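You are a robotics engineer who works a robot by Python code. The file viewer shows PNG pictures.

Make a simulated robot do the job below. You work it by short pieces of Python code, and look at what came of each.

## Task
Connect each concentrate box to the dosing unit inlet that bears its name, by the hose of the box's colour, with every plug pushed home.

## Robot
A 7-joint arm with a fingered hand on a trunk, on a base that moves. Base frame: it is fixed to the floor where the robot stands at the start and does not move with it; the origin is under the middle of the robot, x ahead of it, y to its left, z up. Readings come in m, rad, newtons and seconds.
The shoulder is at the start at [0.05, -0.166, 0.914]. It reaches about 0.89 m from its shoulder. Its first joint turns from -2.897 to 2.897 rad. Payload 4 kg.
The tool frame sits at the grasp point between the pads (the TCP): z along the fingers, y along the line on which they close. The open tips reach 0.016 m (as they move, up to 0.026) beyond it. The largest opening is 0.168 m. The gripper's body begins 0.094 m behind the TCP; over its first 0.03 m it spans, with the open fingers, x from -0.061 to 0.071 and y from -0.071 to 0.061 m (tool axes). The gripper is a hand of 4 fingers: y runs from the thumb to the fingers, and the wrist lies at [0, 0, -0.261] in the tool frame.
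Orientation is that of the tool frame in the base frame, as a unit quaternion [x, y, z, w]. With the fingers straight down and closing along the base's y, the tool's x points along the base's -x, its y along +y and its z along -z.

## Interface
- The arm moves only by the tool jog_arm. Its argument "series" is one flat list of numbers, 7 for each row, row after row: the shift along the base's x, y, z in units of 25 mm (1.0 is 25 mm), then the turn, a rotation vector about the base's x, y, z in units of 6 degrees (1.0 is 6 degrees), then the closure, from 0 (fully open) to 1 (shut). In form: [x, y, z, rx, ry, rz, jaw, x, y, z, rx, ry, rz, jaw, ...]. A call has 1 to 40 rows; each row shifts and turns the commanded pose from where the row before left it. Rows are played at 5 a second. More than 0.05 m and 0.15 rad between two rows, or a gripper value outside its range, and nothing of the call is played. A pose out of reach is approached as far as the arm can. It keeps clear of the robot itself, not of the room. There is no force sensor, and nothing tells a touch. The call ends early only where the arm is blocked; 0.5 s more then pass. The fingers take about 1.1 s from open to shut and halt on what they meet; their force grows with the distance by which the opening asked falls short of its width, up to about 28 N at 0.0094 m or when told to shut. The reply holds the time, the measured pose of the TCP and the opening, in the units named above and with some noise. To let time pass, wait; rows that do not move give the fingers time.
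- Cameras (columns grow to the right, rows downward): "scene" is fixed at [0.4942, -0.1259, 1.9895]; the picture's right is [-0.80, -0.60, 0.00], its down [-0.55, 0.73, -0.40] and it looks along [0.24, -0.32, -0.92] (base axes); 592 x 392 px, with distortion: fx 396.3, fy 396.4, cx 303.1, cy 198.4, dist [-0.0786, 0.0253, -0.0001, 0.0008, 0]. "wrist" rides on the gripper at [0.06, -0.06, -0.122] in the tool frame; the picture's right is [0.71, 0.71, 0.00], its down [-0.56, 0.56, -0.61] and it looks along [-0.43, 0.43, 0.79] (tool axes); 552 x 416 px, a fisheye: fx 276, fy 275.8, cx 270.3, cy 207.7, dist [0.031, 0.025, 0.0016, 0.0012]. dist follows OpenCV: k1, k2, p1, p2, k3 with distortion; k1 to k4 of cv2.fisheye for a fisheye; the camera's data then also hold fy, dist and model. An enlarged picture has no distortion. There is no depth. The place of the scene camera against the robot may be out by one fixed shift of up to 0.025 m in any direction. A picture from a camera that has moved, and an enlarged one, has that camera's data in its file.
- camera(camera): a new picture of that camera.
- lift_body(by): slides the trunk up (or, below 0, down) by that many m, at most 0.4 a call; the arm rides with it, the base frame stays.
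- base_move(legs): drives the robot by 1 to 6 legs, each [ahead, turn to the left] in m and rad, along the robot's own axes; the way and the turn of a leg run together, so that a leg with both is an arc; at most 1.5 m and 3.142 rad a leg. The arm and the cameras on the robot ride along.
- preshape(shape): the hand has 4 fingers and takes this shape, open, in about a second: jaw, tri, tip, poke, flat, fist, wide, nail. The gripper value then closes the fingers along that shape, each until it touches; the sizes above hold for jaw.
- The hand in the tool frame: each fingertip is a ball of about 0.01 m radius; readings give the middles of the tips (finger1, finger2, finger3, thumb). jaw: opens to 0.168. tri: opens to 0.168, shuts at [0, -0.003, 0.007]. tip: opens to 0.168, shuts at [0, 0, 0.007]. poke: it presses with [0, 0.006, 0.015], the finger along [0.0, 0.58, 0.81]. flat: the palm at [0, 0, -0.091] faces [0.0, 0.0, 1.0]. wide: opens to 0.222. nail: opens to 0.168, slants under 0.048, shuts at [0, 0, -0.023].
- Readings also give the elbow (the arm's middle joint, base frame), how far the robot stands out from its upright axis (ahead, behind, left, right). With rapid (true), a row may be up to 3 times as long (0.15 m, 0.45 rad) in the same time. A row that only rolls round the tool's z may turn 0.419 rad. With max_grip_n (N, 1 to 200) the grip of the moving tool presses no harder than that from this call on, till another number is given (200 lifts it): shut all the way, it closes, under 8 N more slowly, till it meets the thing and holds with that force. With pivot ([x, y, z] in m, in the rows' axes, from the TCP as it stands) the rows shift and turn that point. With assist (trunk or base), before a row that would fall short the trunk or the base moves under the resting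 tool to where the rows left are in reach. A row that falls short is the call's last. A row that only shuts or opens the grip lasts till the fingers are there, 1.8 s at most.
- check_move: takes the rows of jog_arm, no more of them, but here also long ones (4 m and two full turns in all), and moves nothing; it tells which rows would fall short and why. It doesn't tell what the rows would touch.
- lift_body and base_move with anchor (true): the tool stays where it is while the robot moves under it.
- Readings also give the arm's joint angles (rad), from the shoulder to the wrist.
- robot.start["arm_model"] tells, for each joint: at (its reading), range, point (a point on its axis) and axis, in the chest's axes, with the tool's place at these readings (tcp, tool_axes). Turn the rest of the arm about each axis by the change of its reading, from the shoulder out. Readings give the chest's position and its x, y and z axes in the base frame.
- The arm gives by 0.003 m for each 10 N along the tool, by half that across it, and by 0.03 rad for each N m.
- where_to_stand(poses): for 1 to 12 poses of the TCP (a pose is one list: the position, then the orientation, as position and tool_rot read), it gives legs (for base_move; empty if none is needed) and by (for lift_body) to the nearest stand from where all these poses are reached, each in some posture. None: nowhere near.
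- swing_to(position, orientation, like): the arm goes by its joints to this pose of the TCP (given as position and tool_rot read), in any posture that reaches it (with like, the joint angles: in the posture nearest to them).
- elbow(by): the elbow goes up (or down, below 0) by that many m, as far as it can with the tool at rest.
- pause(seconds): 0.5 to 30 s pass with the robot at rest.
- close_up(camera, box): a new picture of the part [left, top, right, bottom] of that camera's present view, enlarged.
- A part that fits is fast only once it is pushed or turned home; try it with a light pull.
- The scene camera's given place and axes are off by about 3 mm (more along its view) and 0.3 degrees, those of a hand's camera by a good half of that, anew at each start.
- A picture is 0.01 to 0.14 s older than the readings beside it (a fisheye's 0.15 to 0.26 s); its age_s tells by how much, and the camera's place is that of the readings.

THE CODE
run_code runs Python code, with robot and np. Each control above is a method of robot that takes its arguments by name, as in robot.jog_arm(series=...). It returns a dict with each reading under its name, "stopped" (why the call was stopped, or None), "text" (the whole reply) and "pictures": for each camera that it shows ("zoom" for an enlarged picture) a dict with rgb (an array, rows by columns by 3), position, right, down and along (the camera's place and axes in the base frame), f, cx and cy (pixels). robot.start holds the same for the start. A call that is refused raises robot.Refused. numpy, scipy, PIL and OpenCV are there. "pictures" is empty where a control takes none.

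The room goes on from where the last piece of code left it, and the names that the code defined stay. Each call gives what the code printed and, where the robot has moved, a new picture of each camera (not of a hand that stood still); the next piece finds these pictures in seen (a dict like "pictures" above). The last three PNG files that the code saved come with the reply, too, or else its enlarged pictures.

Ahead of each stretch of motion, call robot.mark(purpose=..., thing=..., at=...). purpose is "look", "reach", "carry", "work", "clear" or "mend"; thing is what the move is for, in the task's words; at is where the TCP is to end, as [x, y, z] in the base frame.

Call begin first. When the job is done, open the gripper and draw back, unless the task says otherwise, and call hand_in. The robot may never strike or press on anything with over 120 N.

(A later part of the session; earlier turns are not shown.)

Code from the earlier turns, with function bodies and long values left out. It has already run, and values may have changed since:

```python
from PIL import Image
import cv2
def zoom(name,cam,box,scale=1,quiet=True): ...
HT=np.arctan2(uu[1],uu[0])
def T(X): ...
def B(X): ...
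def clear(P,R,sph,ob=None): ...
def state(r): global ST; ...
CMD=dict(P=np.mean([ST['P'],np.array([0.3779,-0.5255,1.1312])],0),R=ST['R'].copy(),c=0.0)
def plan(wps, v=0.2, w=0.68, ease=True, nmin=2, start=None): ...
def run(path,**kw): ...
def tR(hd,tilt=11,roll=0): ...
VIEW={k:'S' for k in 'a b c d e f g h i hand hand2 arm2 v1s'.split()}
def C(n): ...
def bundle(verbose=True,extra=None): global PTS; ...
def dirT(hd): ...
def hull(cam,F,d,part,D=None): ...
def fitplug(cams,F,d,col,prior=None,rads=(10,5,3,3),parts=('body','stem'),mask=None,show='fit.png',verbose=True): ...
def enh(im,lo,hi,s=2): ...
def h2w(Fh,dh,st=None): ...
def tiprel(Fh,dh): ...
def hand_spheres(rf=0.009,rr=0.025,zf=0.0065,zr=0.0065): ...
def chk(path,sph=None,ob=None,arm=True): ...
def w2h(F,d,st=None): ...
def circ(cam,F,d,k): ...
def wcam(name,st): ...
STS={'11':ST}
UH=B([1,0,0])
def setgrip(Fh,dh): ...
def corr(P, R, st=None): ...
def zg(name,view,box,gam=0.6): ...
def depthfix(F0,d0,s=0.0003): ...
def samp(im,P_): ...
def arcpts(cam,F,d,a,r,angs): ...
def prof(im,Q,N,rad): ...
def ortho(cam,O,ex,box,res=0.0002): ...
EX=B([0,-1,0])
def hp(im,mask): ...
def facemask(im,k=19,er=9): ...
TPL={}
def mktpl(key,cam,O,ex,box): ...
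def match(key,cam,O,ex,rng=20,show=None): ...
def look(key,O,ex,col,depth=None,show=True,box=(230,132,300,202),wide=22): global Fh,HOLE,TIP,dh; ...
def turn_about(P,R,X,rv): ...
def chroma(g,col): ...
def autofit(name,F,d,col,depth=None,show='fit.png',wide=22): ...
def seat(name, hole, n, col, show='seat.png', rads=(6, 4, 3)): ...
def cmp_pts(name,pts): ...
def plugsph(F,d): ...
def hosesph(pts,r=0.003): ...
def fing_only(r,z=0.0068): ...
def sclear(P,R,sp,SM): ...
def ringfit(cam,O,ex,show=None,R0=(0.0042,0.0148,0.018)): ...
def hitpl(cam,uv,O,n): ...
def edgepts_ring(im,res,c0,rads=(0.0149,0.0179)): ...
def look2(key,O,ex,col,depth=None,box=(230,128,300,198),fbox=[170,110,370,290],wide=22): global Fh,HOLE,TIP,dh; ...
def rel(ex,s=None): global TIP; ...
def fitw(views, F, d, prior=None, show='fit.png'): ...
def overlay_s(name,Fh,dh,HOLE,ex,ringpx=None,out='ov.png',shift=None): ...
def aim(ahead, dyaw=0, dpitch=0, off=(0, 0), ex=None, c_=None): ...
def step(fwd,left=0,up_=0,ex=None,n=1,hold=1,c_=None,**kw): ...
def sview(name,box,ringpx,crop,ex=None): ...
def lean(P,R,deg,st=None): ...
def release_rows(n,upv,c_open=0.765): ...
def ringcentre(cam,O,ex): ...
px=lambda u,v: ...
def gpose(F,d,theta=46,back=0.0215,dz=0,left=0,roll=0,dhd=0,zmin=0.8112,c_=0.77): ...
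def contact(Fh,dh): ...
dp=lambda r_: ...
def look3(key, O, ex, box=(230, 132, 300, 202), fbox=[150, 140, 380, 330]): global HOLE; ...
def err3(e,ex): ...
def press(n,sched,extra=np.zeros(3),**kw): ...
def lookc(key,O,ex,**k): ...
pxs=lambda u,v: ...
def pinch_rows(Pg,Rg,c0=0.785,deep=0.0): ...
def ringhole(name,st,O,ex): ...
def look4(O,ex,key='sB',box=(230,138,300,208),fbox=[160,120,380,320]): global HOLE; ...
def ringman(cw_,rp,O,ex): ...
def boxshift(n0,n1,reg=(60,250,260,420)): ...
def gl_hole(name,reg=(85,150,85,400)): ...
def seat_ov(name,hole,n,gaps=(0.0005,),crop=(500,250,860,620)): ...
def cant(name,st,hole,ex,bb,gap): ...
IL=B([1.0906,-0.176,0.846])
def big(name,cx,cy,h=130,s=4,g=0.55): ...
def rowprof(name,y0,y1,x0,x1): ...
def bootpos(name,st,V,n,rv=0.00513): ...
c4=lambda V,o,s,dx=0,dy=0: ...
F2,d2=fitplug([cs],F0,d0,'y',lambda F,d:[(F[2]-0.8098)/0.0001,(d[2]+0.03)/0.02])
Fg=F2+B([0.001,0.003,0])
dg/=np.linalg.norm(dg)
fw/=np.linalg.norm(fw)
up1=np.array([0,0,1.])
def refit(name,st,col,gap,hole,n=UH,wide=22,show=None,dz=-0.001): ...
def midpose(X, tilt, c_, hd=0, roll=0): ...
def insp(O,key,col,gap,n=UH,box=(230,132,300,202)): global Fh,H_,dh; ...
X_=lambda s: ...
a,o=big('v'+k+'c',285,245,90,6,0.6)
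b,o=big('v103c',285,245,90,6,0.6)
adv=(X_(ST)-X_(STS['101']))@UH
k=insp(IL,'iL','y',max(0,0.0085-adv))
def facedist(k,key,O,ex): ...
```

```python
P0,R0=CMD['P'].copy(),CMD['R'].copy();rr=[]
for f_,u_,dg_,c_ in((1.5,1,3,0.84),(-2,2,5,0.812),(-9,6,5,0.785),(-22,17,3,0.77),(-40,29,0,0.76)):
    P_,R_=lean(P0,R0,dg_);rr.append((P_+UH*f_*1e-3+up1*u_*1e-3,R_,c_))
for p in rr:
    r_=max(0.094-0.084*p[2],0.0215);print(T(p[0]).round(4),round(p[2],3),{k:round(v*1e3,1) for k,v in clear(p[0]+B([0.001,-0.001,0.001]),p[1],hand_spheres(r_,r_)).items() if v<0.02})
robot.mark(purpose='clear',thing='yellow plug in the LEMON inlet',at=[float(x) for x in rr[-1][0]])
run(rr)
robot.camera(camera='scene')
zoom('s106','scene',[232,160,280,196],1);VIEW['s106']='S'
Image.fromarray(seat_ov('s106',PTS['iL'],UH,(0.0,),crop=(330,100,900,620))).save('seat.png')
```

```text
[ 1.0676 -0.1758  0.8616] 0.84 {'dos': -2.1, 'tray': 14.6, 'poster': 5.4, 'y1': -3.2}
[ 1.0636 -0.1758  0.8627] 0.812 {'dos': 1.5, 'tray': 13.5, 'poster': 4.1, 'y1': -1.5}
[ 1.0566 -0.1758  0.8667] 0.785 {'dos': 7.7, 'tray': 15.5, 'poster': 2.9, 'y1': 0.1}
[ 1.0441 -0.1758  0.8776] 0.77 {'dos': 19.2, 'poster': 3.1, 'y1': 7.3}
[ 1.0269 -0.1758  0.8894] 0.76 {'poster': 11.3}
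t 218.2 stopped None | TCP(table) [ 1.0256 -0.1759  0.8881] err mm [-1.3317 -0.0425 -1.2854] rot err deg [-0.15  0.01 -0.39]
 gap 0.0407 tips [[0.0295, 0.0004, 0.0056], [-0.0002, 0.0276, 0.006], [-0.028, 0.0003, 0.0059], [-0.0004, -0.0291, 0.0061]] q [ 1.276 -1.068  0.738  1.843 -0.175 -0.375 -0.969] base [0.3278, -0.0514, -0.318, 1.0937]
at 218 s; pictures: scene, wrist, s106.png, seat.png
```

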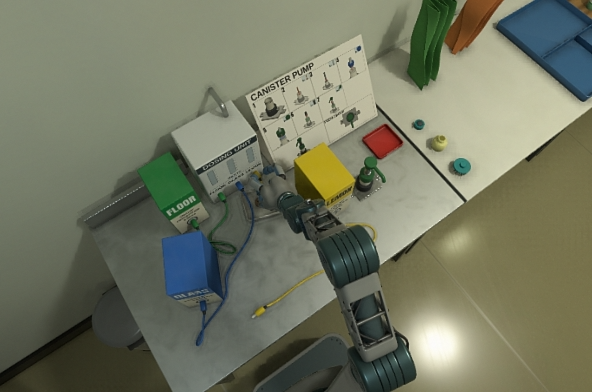

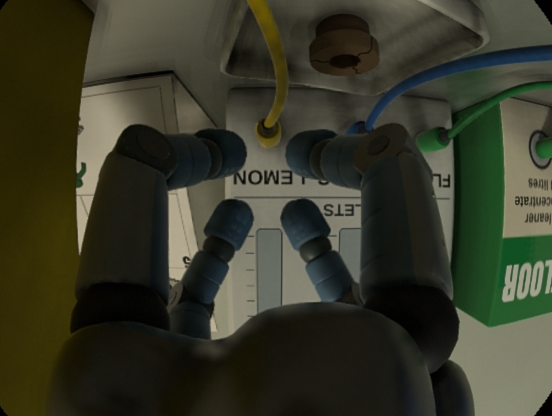

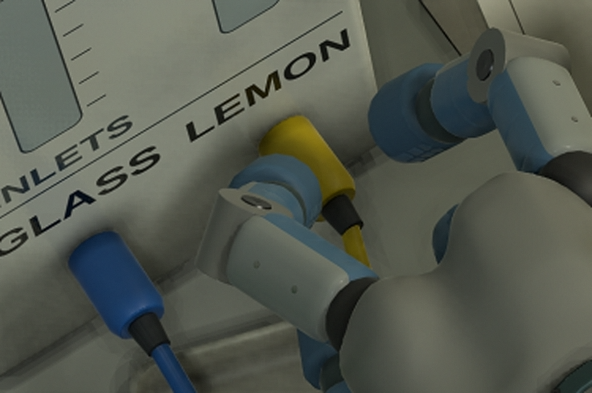

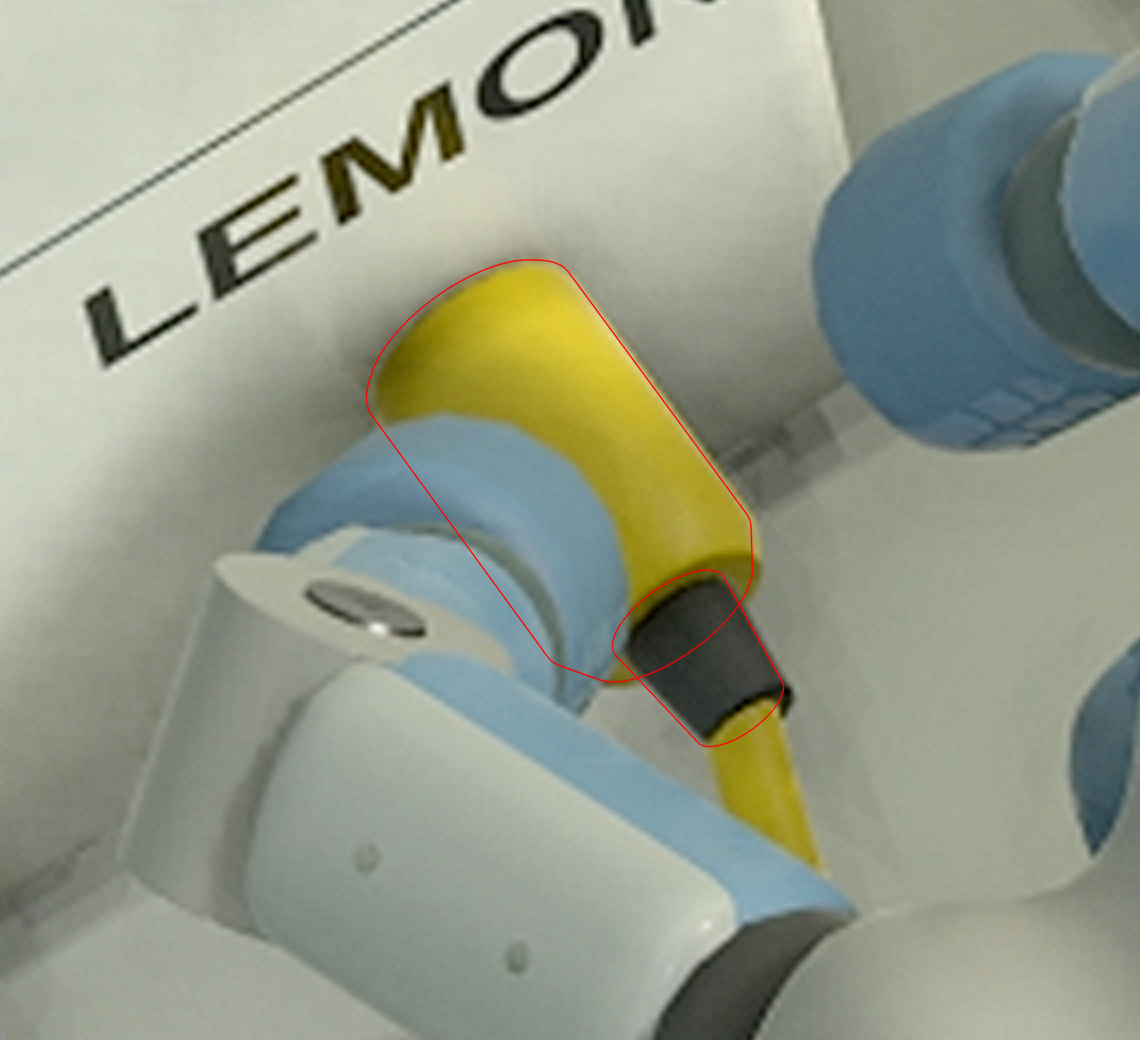

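```python
zoom('s107','scene',[238,292,292,328],1);VIEW['s107']='S'
F2n,d2n=fitplug([C('s107')],F2,d2,'y',lambda F,d:[(F[2]-0.8098)/0.0001,(d[2]+0.03)/0.02],show=None);print('moved mm',T(F2n-F2)*1e3)
s=STS['99']
V=[(501,415),(536,472),(594,497),(657,492),(707,458),(730,400)]
b99=bootpos('v99c',s,[px(*q) for q in V],fw)
Fa,da=fitw([(wcam('v99c',s),{'body':[(403,400),(412,470),(455,636),(494,682),(545,710),(602,722),(660,716),(712,693),(753,657),(783,607),(824,412),(819,350),(797,295),(762,256),(416,332),(450,272),(505,226)]})],Fg,dg,prior=lambda F,d:[(d[2]+0.03)/0.05])
print('scene',T(F2),T(F2-d2*0.028))
```

```text
plug front [0.7181 0.0521 0.8098] heading 93.4 pitch -1.6 rms 0.73 45
moved mm [0.5749 0.1776 0.0015]
v99c boot base [0.7178 0.0269 0.8113] rms 1.03
front [0.7169 0.0521 0.8096] rear [0.7178 0.0243 0.8126] heading 91.8 pitch -6.3 res [ 0.1 -0.2  0.6  0.9 -0.3 -0.7 -0.5 -0.2  0.4  0.9 -1.2  0.4  1.4 -0.6  0.1  0.2 -0.7 -1.6]
scene [0.7175 0.0519 0.8098] [0.7187 0.024  0.8115]
at 218 s; pictures: s107.png, fit.png
```

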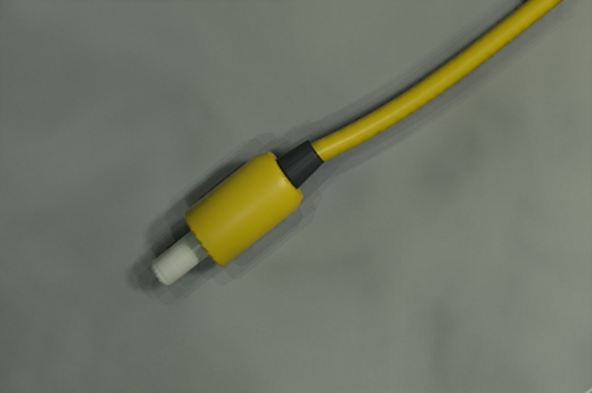

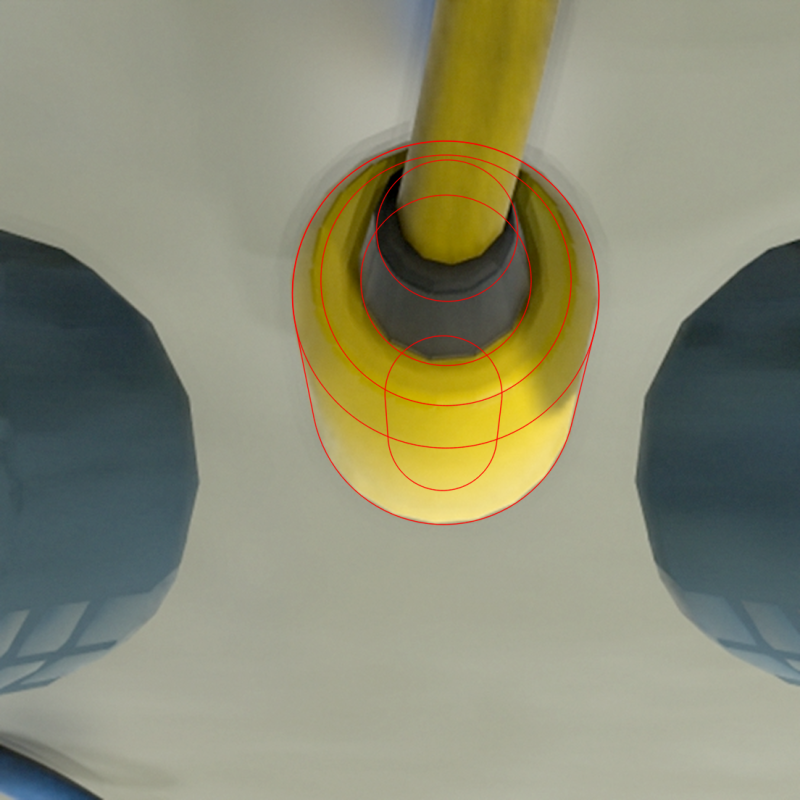

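```python
Fg=B([0.7173,0.054,0.8104]);dg=dirT(92.4)*np.cos(0.04)+np.array([0,0,-np.sin(0.04)])
Pg,Rg=gpose(Fg,dg,theta=49,c_=0.76,back=0.0215)
fw=dirT(92.4);offs=B([0.0006,-0.0008,0.0006])
W=[(B([0.995,-0.163,0.90]),tR(3,54),0.755),(B([0.925,-0.112,0.912]),tR(22,51),0.75),(B([0.815,-0.035,0.905]),tR(58,48),0.745),(Pg-fw*0.028+[0,0,0.036]+B([0.012,0,0]),tR(87,46.7),0.745),(Pg-offs-fw*0.010+[0,0,0.011],Rg,0.75),(Pg-offs-fw*0.001+[0,0,0.0012],Rg,0.758)]
pa=plan(W,v=0.18,w=0.65)
chk(pa)
print([T(p[0]).round(4) for p in pa[-4:]],T(Pg))
robot.mark(purpose='reach',thing='other plug of the yellow hose',at=[float(x) for x in Pg])
run(pa+[pa[-1]])
robot.camera(camera='wrist')
STS['108']=ST;zg('v108c','108',[230,126,300,196])
Fh,dh=w2h(Fg,dg);Fh,dh=autofit('v108c',Fh,dh,'y');contact(Fh,dh);tiprel(Fh,dh)
F_,d_=h2w(Fh,dh);print(T(F_),np.degrees(np.arctan2(d_[1],d_[0])-HT),np.degrees(np.arcsin(d_[2])))
zoom('s108','scene',[232,160,280,196],1);VIEW['s108']='S';seat('s108',PTS['iL'],UH,'y')
```

```text
16 rows; hand {'lemon': 0.0284, 'dos': 0.047, 'tray': 0.0402, 'table': 0.0011, 'poster': 0.0222, 'b1': 0.0468, 'y1': 0.0376} arm {'lemon': 0.0332} [ 1.57 -1.29  0.83  1.99 -0.88  0.45 -2.32]
every row is in reach

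[array([0.7427, 0.0024, 0.8772]), array([0.7259, 0.0168, 0.8613]), array([0.7177, 0.0312, 0.8412]), array([0.7173, 0.0395, 0.8321])] [0.7179 0.0397 0.8315]
t 221.9 stopped None | TCP(table) [0.7176 0.0386 0.8309] err mm [ 0.2995 -0.9756 -1.2228] rot err deg [ 0.13 -0.38 -0.15]
 gap 0.0402 tips [[0.0258, 0.0, 0.0046], [-0.0003, 0.026, 0.0043], [-0.0266, -0.0009, 0.0058], [0.0001, -0.0291, 0.0063]] q [ 1.567 -1.29   0.831  1.984 -0.876  0.445 -2.327] base [0.3278, -0.0514, -0.318, 1.0954]
v108c front [ -4.7  -0.7 -25.8] tip [  3.6  -0.7 -37.1] yaw 0.2 pitch -53.5 rms 0.66 [33, 29]
hand frame [ -4.7  -0.7 -25.8] theta 53.5 yaw 0.2 | at contact: along -23.1 above 1.2 left 0.8 | tips z [0.8143 0.8117]
along -25.1 perp [ 1.4 19.   1.1]
along -3.4 perp [25.3 18.9 18.8]
along -2.5 perp [ 24.4 -18.7  18. ]
along -25.2 perp [ -0.9 -19.7  -0.7]
[0.7179 0.0542 0.8098] 92.34524989490566 -6.641364287097613
gap mm 0.55 yaw 0.7
at 222 s; pictures: scene, wrist, fit.png, s108.png, seat.png
```

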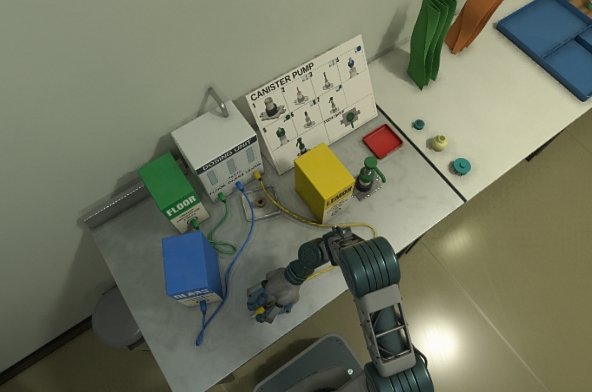

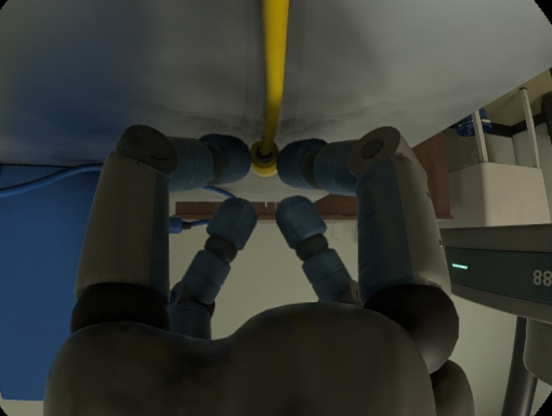

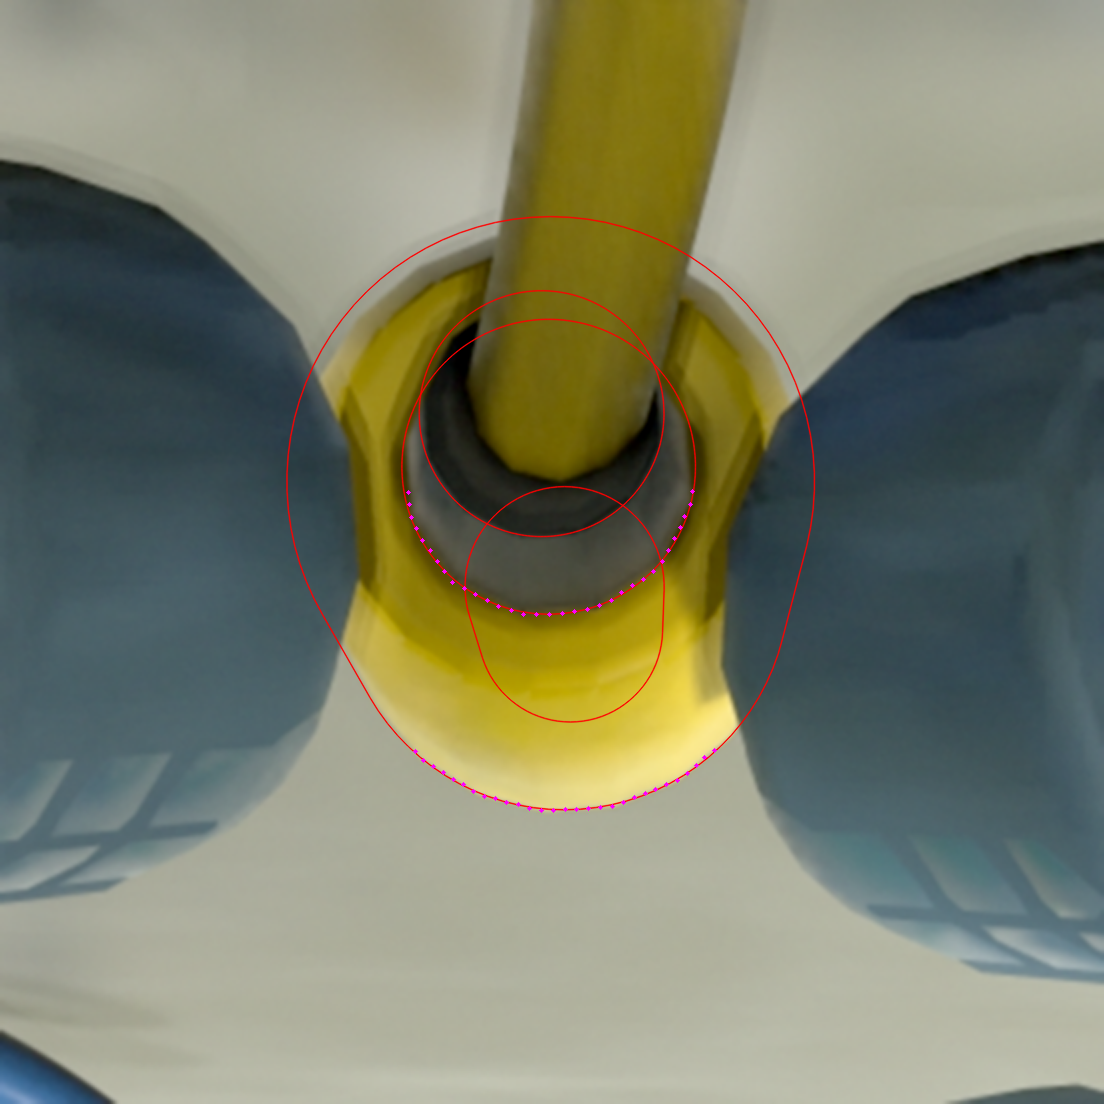

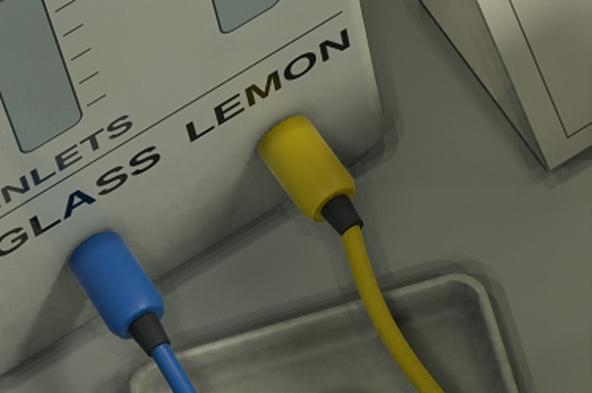

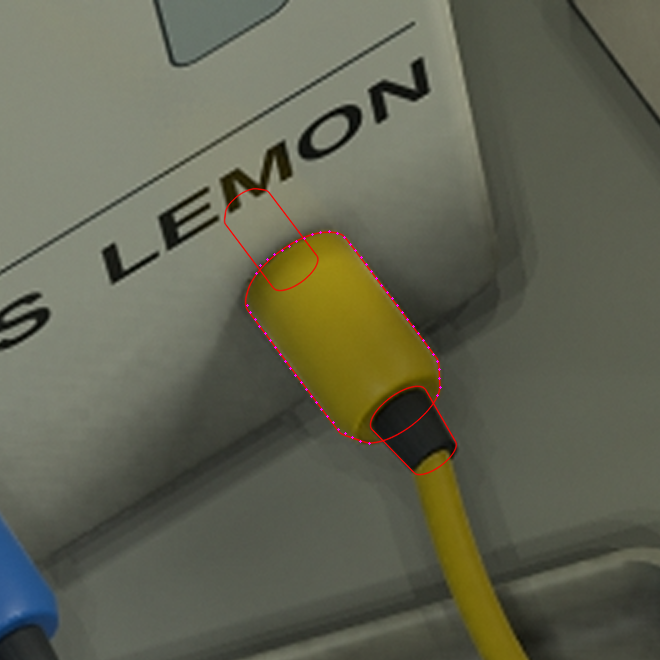

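```python
zg('v109c','108',[230,126,300,196])
a,o=big('v109c',275,235,110,5,0.6);print(o);Image.fromarray(a).save('cmp.png')
zoom('s109','scene',[238,285,292,328],1);VIEW['s109']='S';cs=C('s109')
im=enh(255*(cs['rgb']/255.)**0.6,20,200,2)
for k_ in('body','stem'):
    h_,uv=hull(cs,F2n,d2n,k_);cv2.polylines(im,[np.round((uv[h_.vertices]*2+0.5)*16).astype(np.int32)],True,(255,0,0),1,cv2.LINE_AA,4)
Image.fromarray(im).save('s109.png')
```

```text
(165, 125)
at 222 s; pictures: v109c.png, cmp.png, s109.png
```

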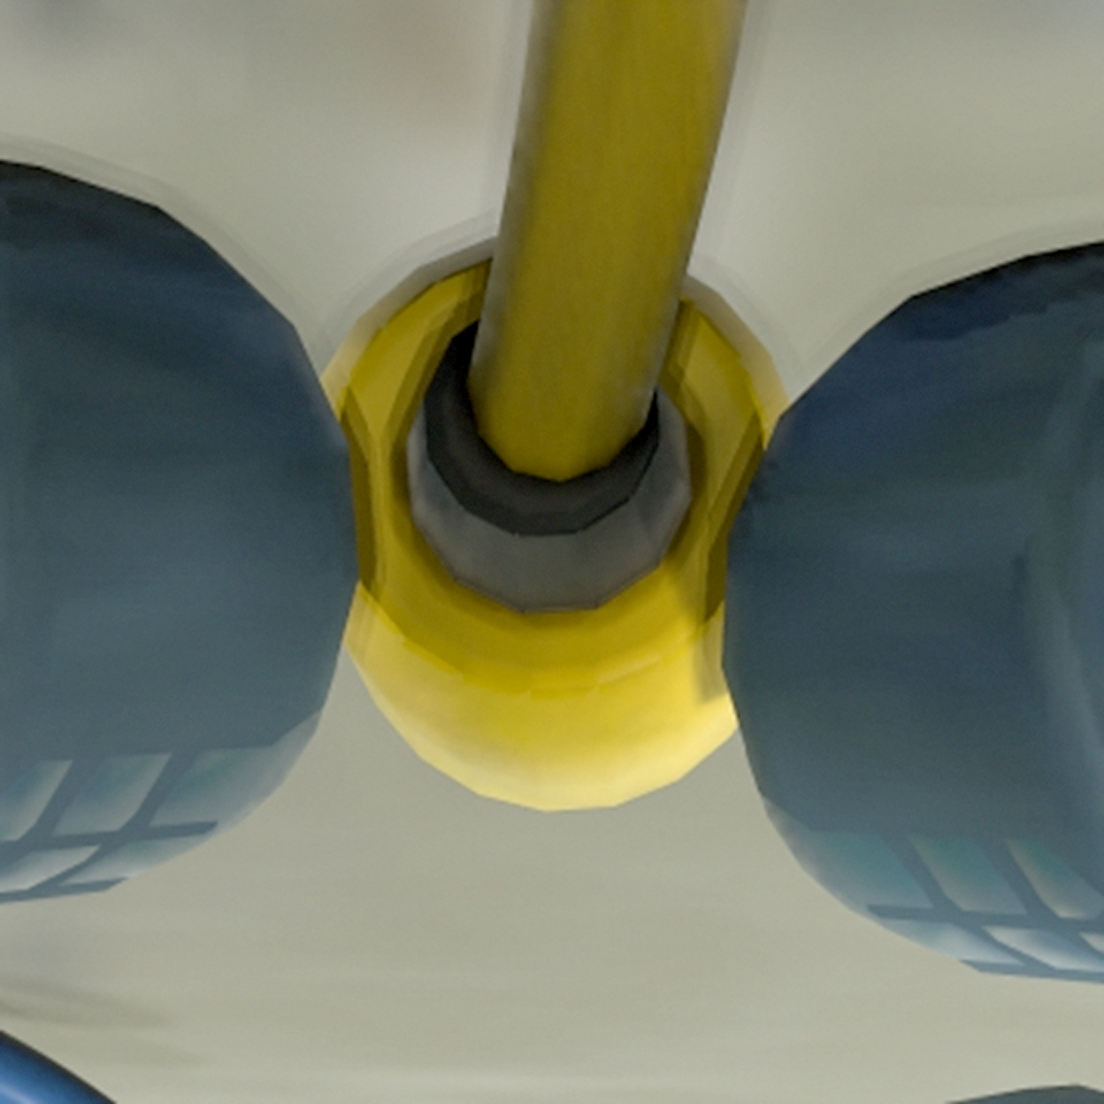

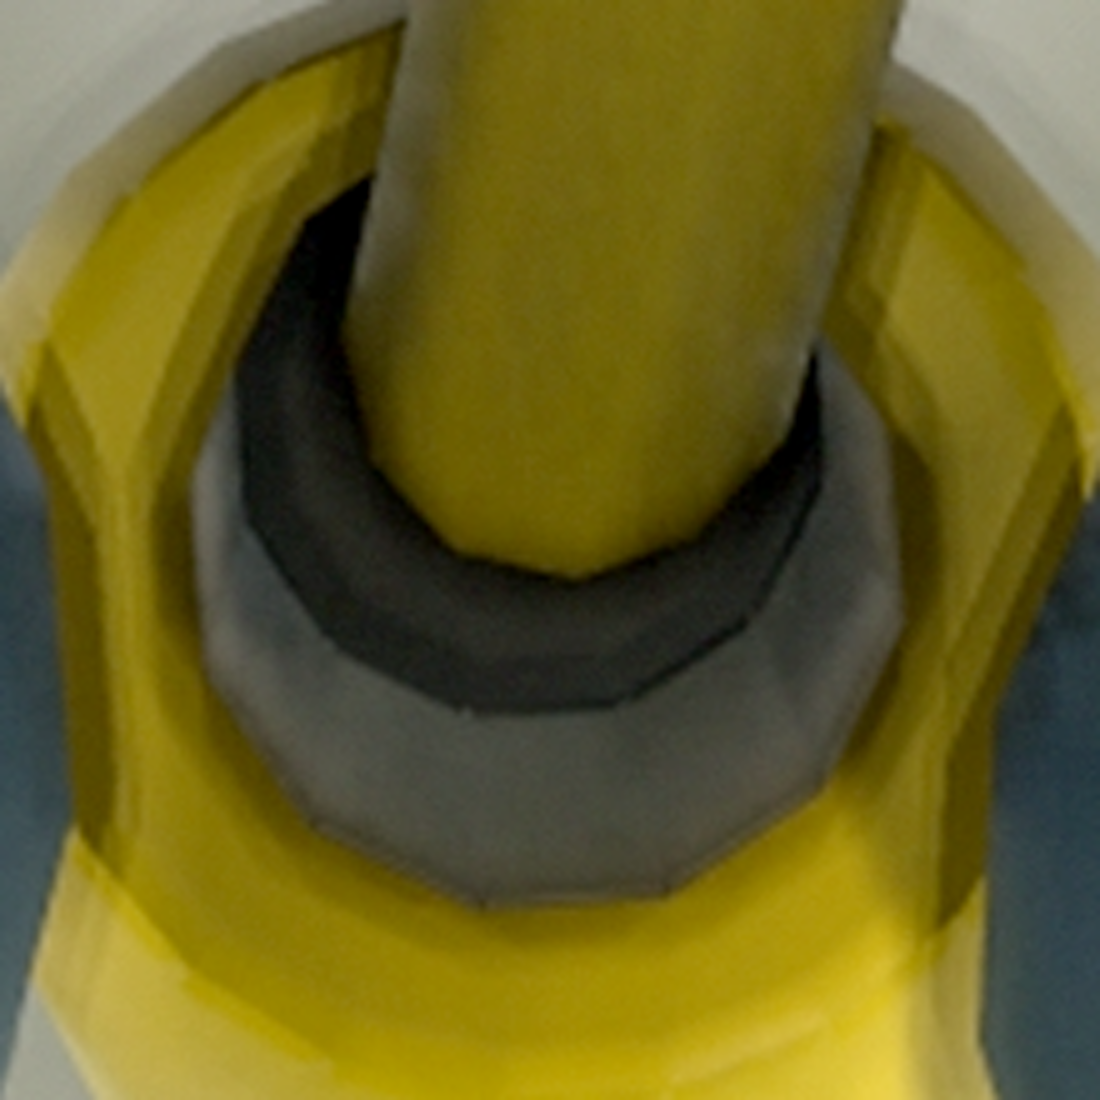

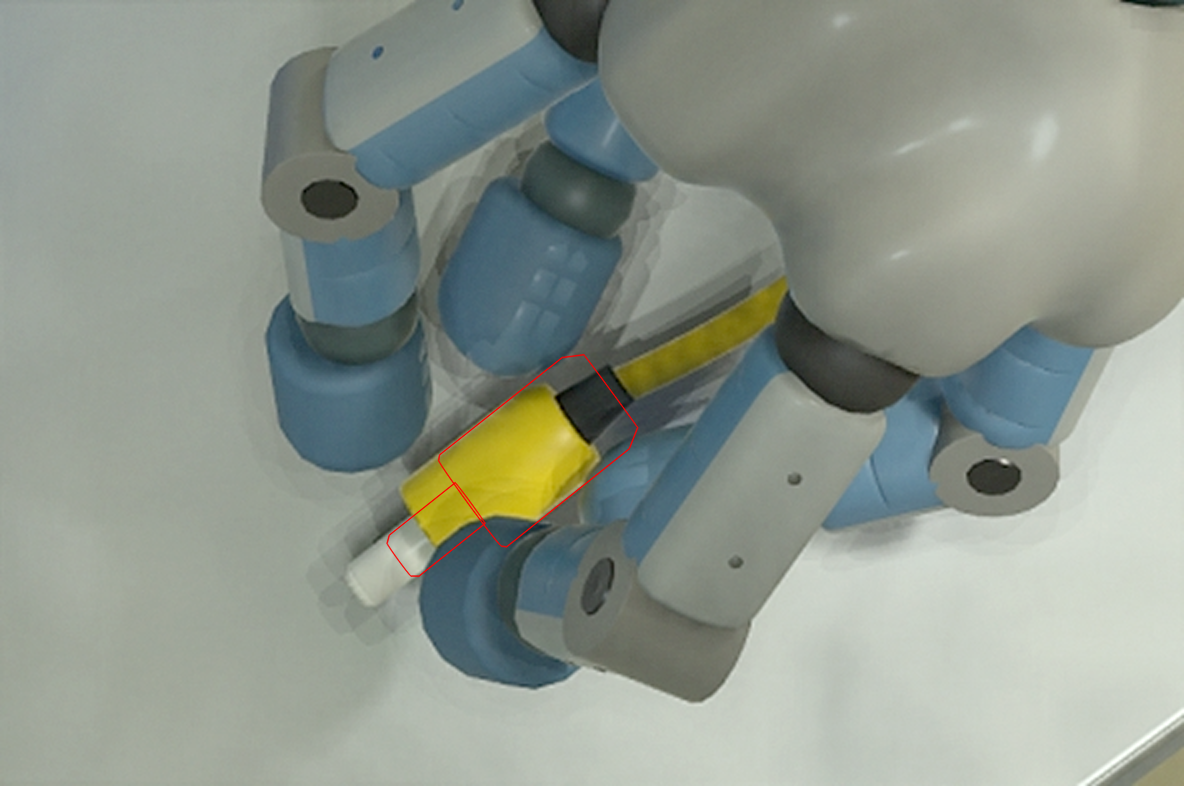

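```python
b109=bootpos('v109c',ST,c4([(208,668),(312,828),(482,910),(668,897),(826,788),(903,616)],(165,125),5),fw)
F3,d3=fitplug([cs],F2n+d2n*0.007,d2n,'y',lambda F,d:[(F[2]-0.8098)/0.0001,(d[2]+0.05)/0.02],rads=(5,3,3),show=None)
print('moved',T(F3-F2n)*1e3)
F4=b109+dg*0.028;print(T(F4))
Fh,dh=w2h(F4,dg);Fh,dh=autofit('v109c',Fh,dh,'y');contact(Fh,dh);tiprel(Fh,dh)
F_,d_=h2w(Fh,dh);print(T(F_),np.degrees(np.arctan2(d_[1],d_[0])-HT),np.degrees(np.arcsin(d_[2])))
```

```text
v109c boot base [0.7189 0.034  0.811 ] rms 0.62
plug front [0.7179 0.0599 0.8098] heading 92.4 pitch -3.3 rms 0.87 73
moved [-0.1624  7.7767  0.0083]
[0.7177 0.0619 0.8099]
v109c front [ -0.6  -0.9 -32.4] tip [  7.8  -0.8 -43.5] yaw 0.4 pitch -52.7 rms 0.84 [33, 29]
hand frame [ -0.6  -0.9 -32.4] theta 52.7 yaw 0.4 | at contact: along -30.7 above 2.2 left 1.0 | tips z [0.8143 0.8117]
along -32.7 perp [ 2.2 19.2  1.8]
along -10.6 perp [25.7 19.1 19.6]
along -9.8 perp [ 24.8 -18.5  18.8]
along -33.0 perp [ -0.1 -19.5  -0.1]
[0.7177 0.0618 0.8083] 92.4292362726768 -5.890567002796029
at 222 s; pictures: fit.png
```

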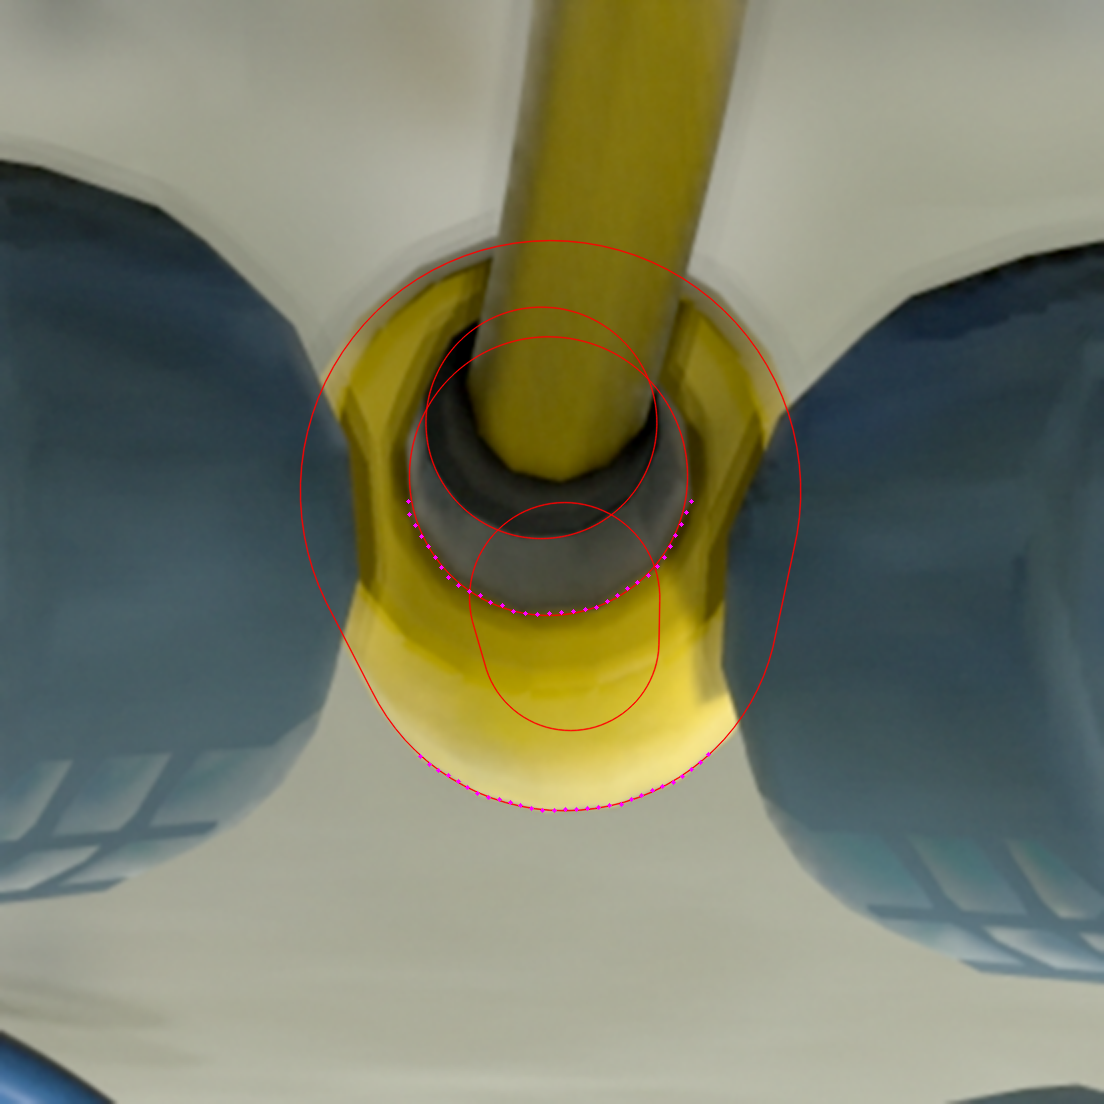

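```python
Fg=B([0.7177,0.0612,0.809]);dg=dirT(92.4)*np.cos(0.085)+np.array([0,0,-np.sin(0.085)])
Xg=Fg-dg*0.0215;print(T(Xg))
tilt=45.5
A0=corr(*midpose(Xg+[0,0,0.0028],tilt,0.735,hd=92.4))
P0=CMD['P'].copy()
pa=[(P0+[0,0,0.003],CMD['R'],0.72),(P0+[0,0,0.0035]+fw*0.002,CMD['R'],0.72),((P0+A0[0])/2+[0,0,0.002],A0[1],0.72),(*A0,0.72),(*A0,0.72)]
print([T(p[0]).round(4) for p in pa])
robot.mark(purpose='reach',thing='other plug of the yellow hose',at=[float(x) for x in A0[0]])
run(pa)
robot.camera(camera='wrist')
STS['110']=ST;zg('v110c','110',[230,126,300,196])
Fh,dh=w2h(Fg,dg);Fh,dh=autofit('v110c',Fh,dh,'y');contact(Fh,dh);tiprel(Fh,dh)
F_,d_=h2w(Fh,dh);print(T(F_),np.degrees(np.arctan2(d_[1],d_[0])-HT),np.degrees(np.arcsin(d_[2])))
zoom('s110','scene',[238,285,292,328],1);VIEW['s110']='S';cs=C('s110')
F5,d5=fitplug([cs],F3,d3,'y',lambda F,d:[(F[2]-0.8098)/0.0001,(d[2]+0.05)/0.02],rads=(5,3,3),show='fs.png')
```

```text
[0.7186 0.0398 0.8108]
[array([0.7173, 0.0395, 0.8351]), array([0.7173, 0.0415, 0.8356]), array([0.7176, 0.0457, 0.836 ]), array([0.7178, 0.0519, 0.8359]), array([0.7178, 0.0519, 0.8359])]
t 223.1 stopped None | TCP(table) [0.7182 0.0524 0.8363] err mm [0.3245 0.4986 0.4156] rot err deg [-0.17 -0.15  0.05]
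 gap 0.0467 tips [[0.032, -0.0003, 0.0069], [-0.0003, 0.0326, 0.007], [-0.0338, 0.0002, 0.0058], [0.0003, -0.0334, 0.0073]] q [ 1.585 -1.365  0.796  1.979 -0.857  0.443 -2.264] base [0.3278, -0.0514, -0.318, 1.0932]
v110c front [-12.   -0.2 -25.1] tip [ -3.2  -0.3 -36.1] yaw -0.7 pitch -51.5 rms 0.56 [33, 29]
hand frame [-12.   -0.2 -25.1] theta 51.5 yaw -0.7 | at contact: along -17.9 above 7.2 left 0.0 | tips z [0.8153 0.8141]
along -21.2 perp [ 2.3 22.4  1.6]
along 7.6 perp [30.5 23.1 24. ]
along 7.5 perp [ 31.3 -23.5  25.1]
along -21.1 perp [  1.3 -23.4   1.2]
[0.7178 0.0618 0.8101] 92.1956397483497 -6.30465048219999
plug front [0.7179 0.0597 0.8098] heading 92.6 pitch -3.5 rms 0.6 91
at 223 s; pictures: scene, wrist, fit.png, s110.png, fs.png
```

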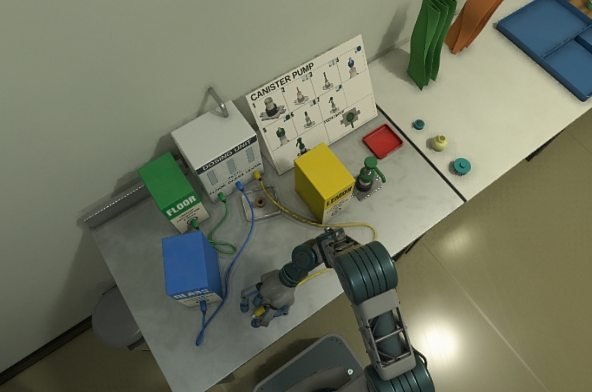

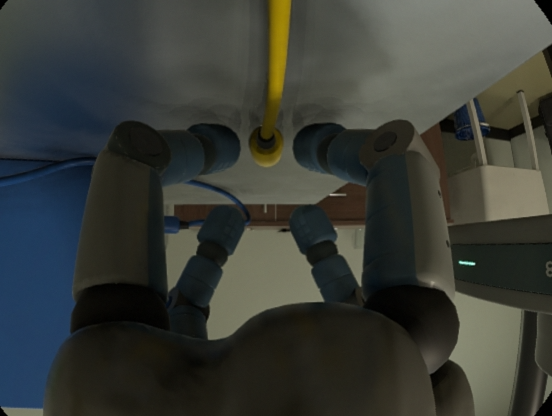

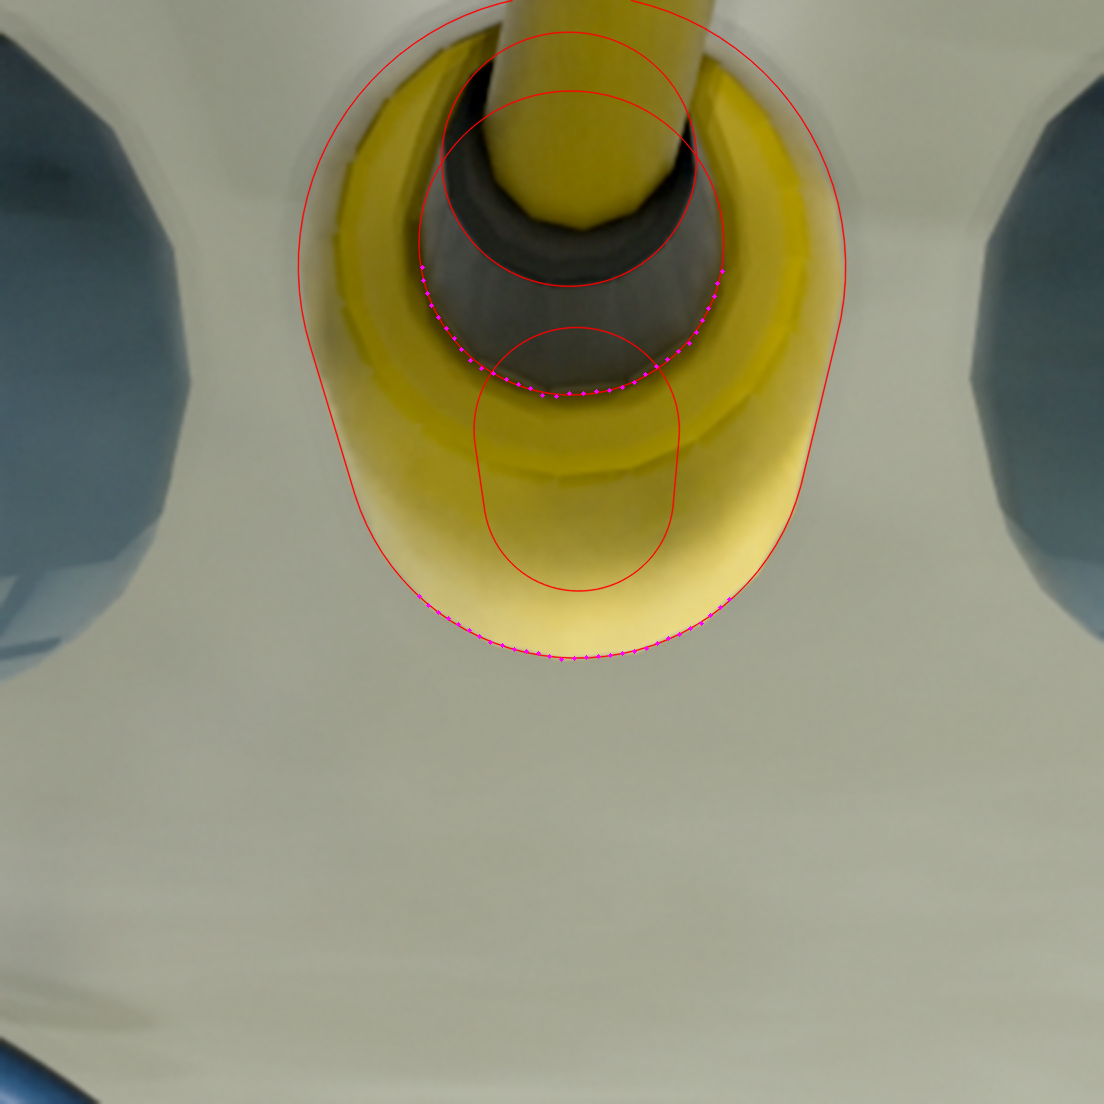

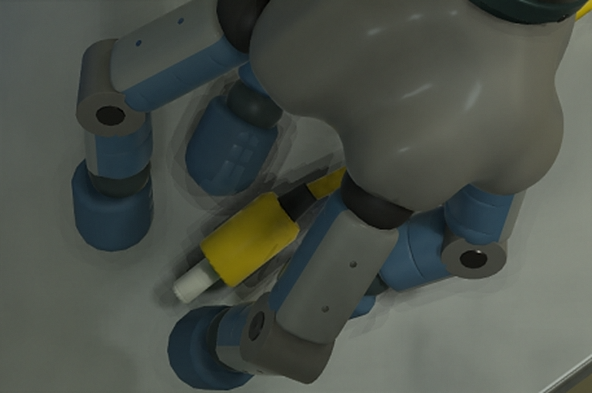

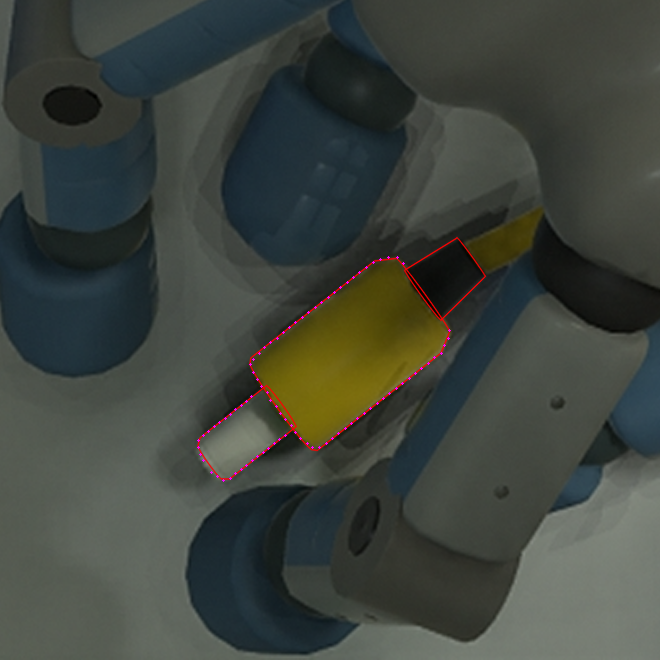

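```python
Xg=F_-d_*0.0213;print(T(Xg))
pa=[(*corr(*midpose(Xg+[0,0,dz_],tilt,c_,hd=92.3)),c_) for c_,dz_ in((0.75,0.0005),(0.78,-0.0003),(0.805,-0.0006),(0.83,-0.0008),(0.875,-0.0008),(0.875,-0.0008))]
print([T(p[0]).round(4) for p in pa])
robot.mark(purpose='reach',thing='other plug of the yellow hose',at=[float(x) for x in pa[-1][0]])
run(pa,max_grip_n=18)
robot.camera(camera='wrist')
STS['111']=ST;zg('v111c','111',[230,132,300,202])
Fh,dh=w2h(F_,d_);Fh,dh=autofit('v111c',Fh,dh,'y');contact(Fh,dh);tiprel(Fh,dh);setgrip(Fh,dh)
a,o=big('v111c',285,235,110,5,0.6);print(o);Image.fromarray(a).save('cmp.png')
```

```text
[0.7186 0.0406 0.8125]
[array([0.7179, 0.0506, 0.833 ]), array([0.7179, 0.0494, 0.8309]), array([0.718 , 0.0485, 0.8294]), array([0.718 , 0.0478, 0.8278]), array([0.718 , 0.0472, 0.8256]), array([0.718 , 0.0472, 0.8256])]
t 224.6 stopped None | TCP(table) [0.719  0.0466 0.8257] err mm [ 1.0055 -0.6373  0.0989] rot err deg [-0.02 -0.18 -0.09]
 gap 0.0287 tips [[0.0207, -0.0001, 0.0063], [-0.0003, 0.0084, -0.0003], [-0.0102, -0.0005, 0.0002], [-0.0005, -0.0211, 0.0049]] q [ 1.59  -1.351  0.834  1.97  -0.855  0.426 -2.293] base [0.3278, -0.0514, -0.318, 1.0932]
v111c front [ -2.2   0.3 -22.8] tip [  6.1   0.2 -34.1] yaw -0.7 pitch -53.8 rms 1.38 [33, 23]
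hand frame [ -2.2   0.3 -22.8] theta 53.8 yaw -0.7 | at contact: along -22.1 above -2.8 left -0.5 | tips z [0.8108 0.8119]
along -20.8 perp [-0.2 14.1 -0.3]
along -13.8 perp [16.5  5.3 12. ]
along -12.9 perp [16.7 -8.  12.3]
along -21.7 perp [  0.4 -15.8   0.5]
(175, 125)
at 225 s; pictures: scene, wrist, v111c.png, fit.png, cmp.png
```

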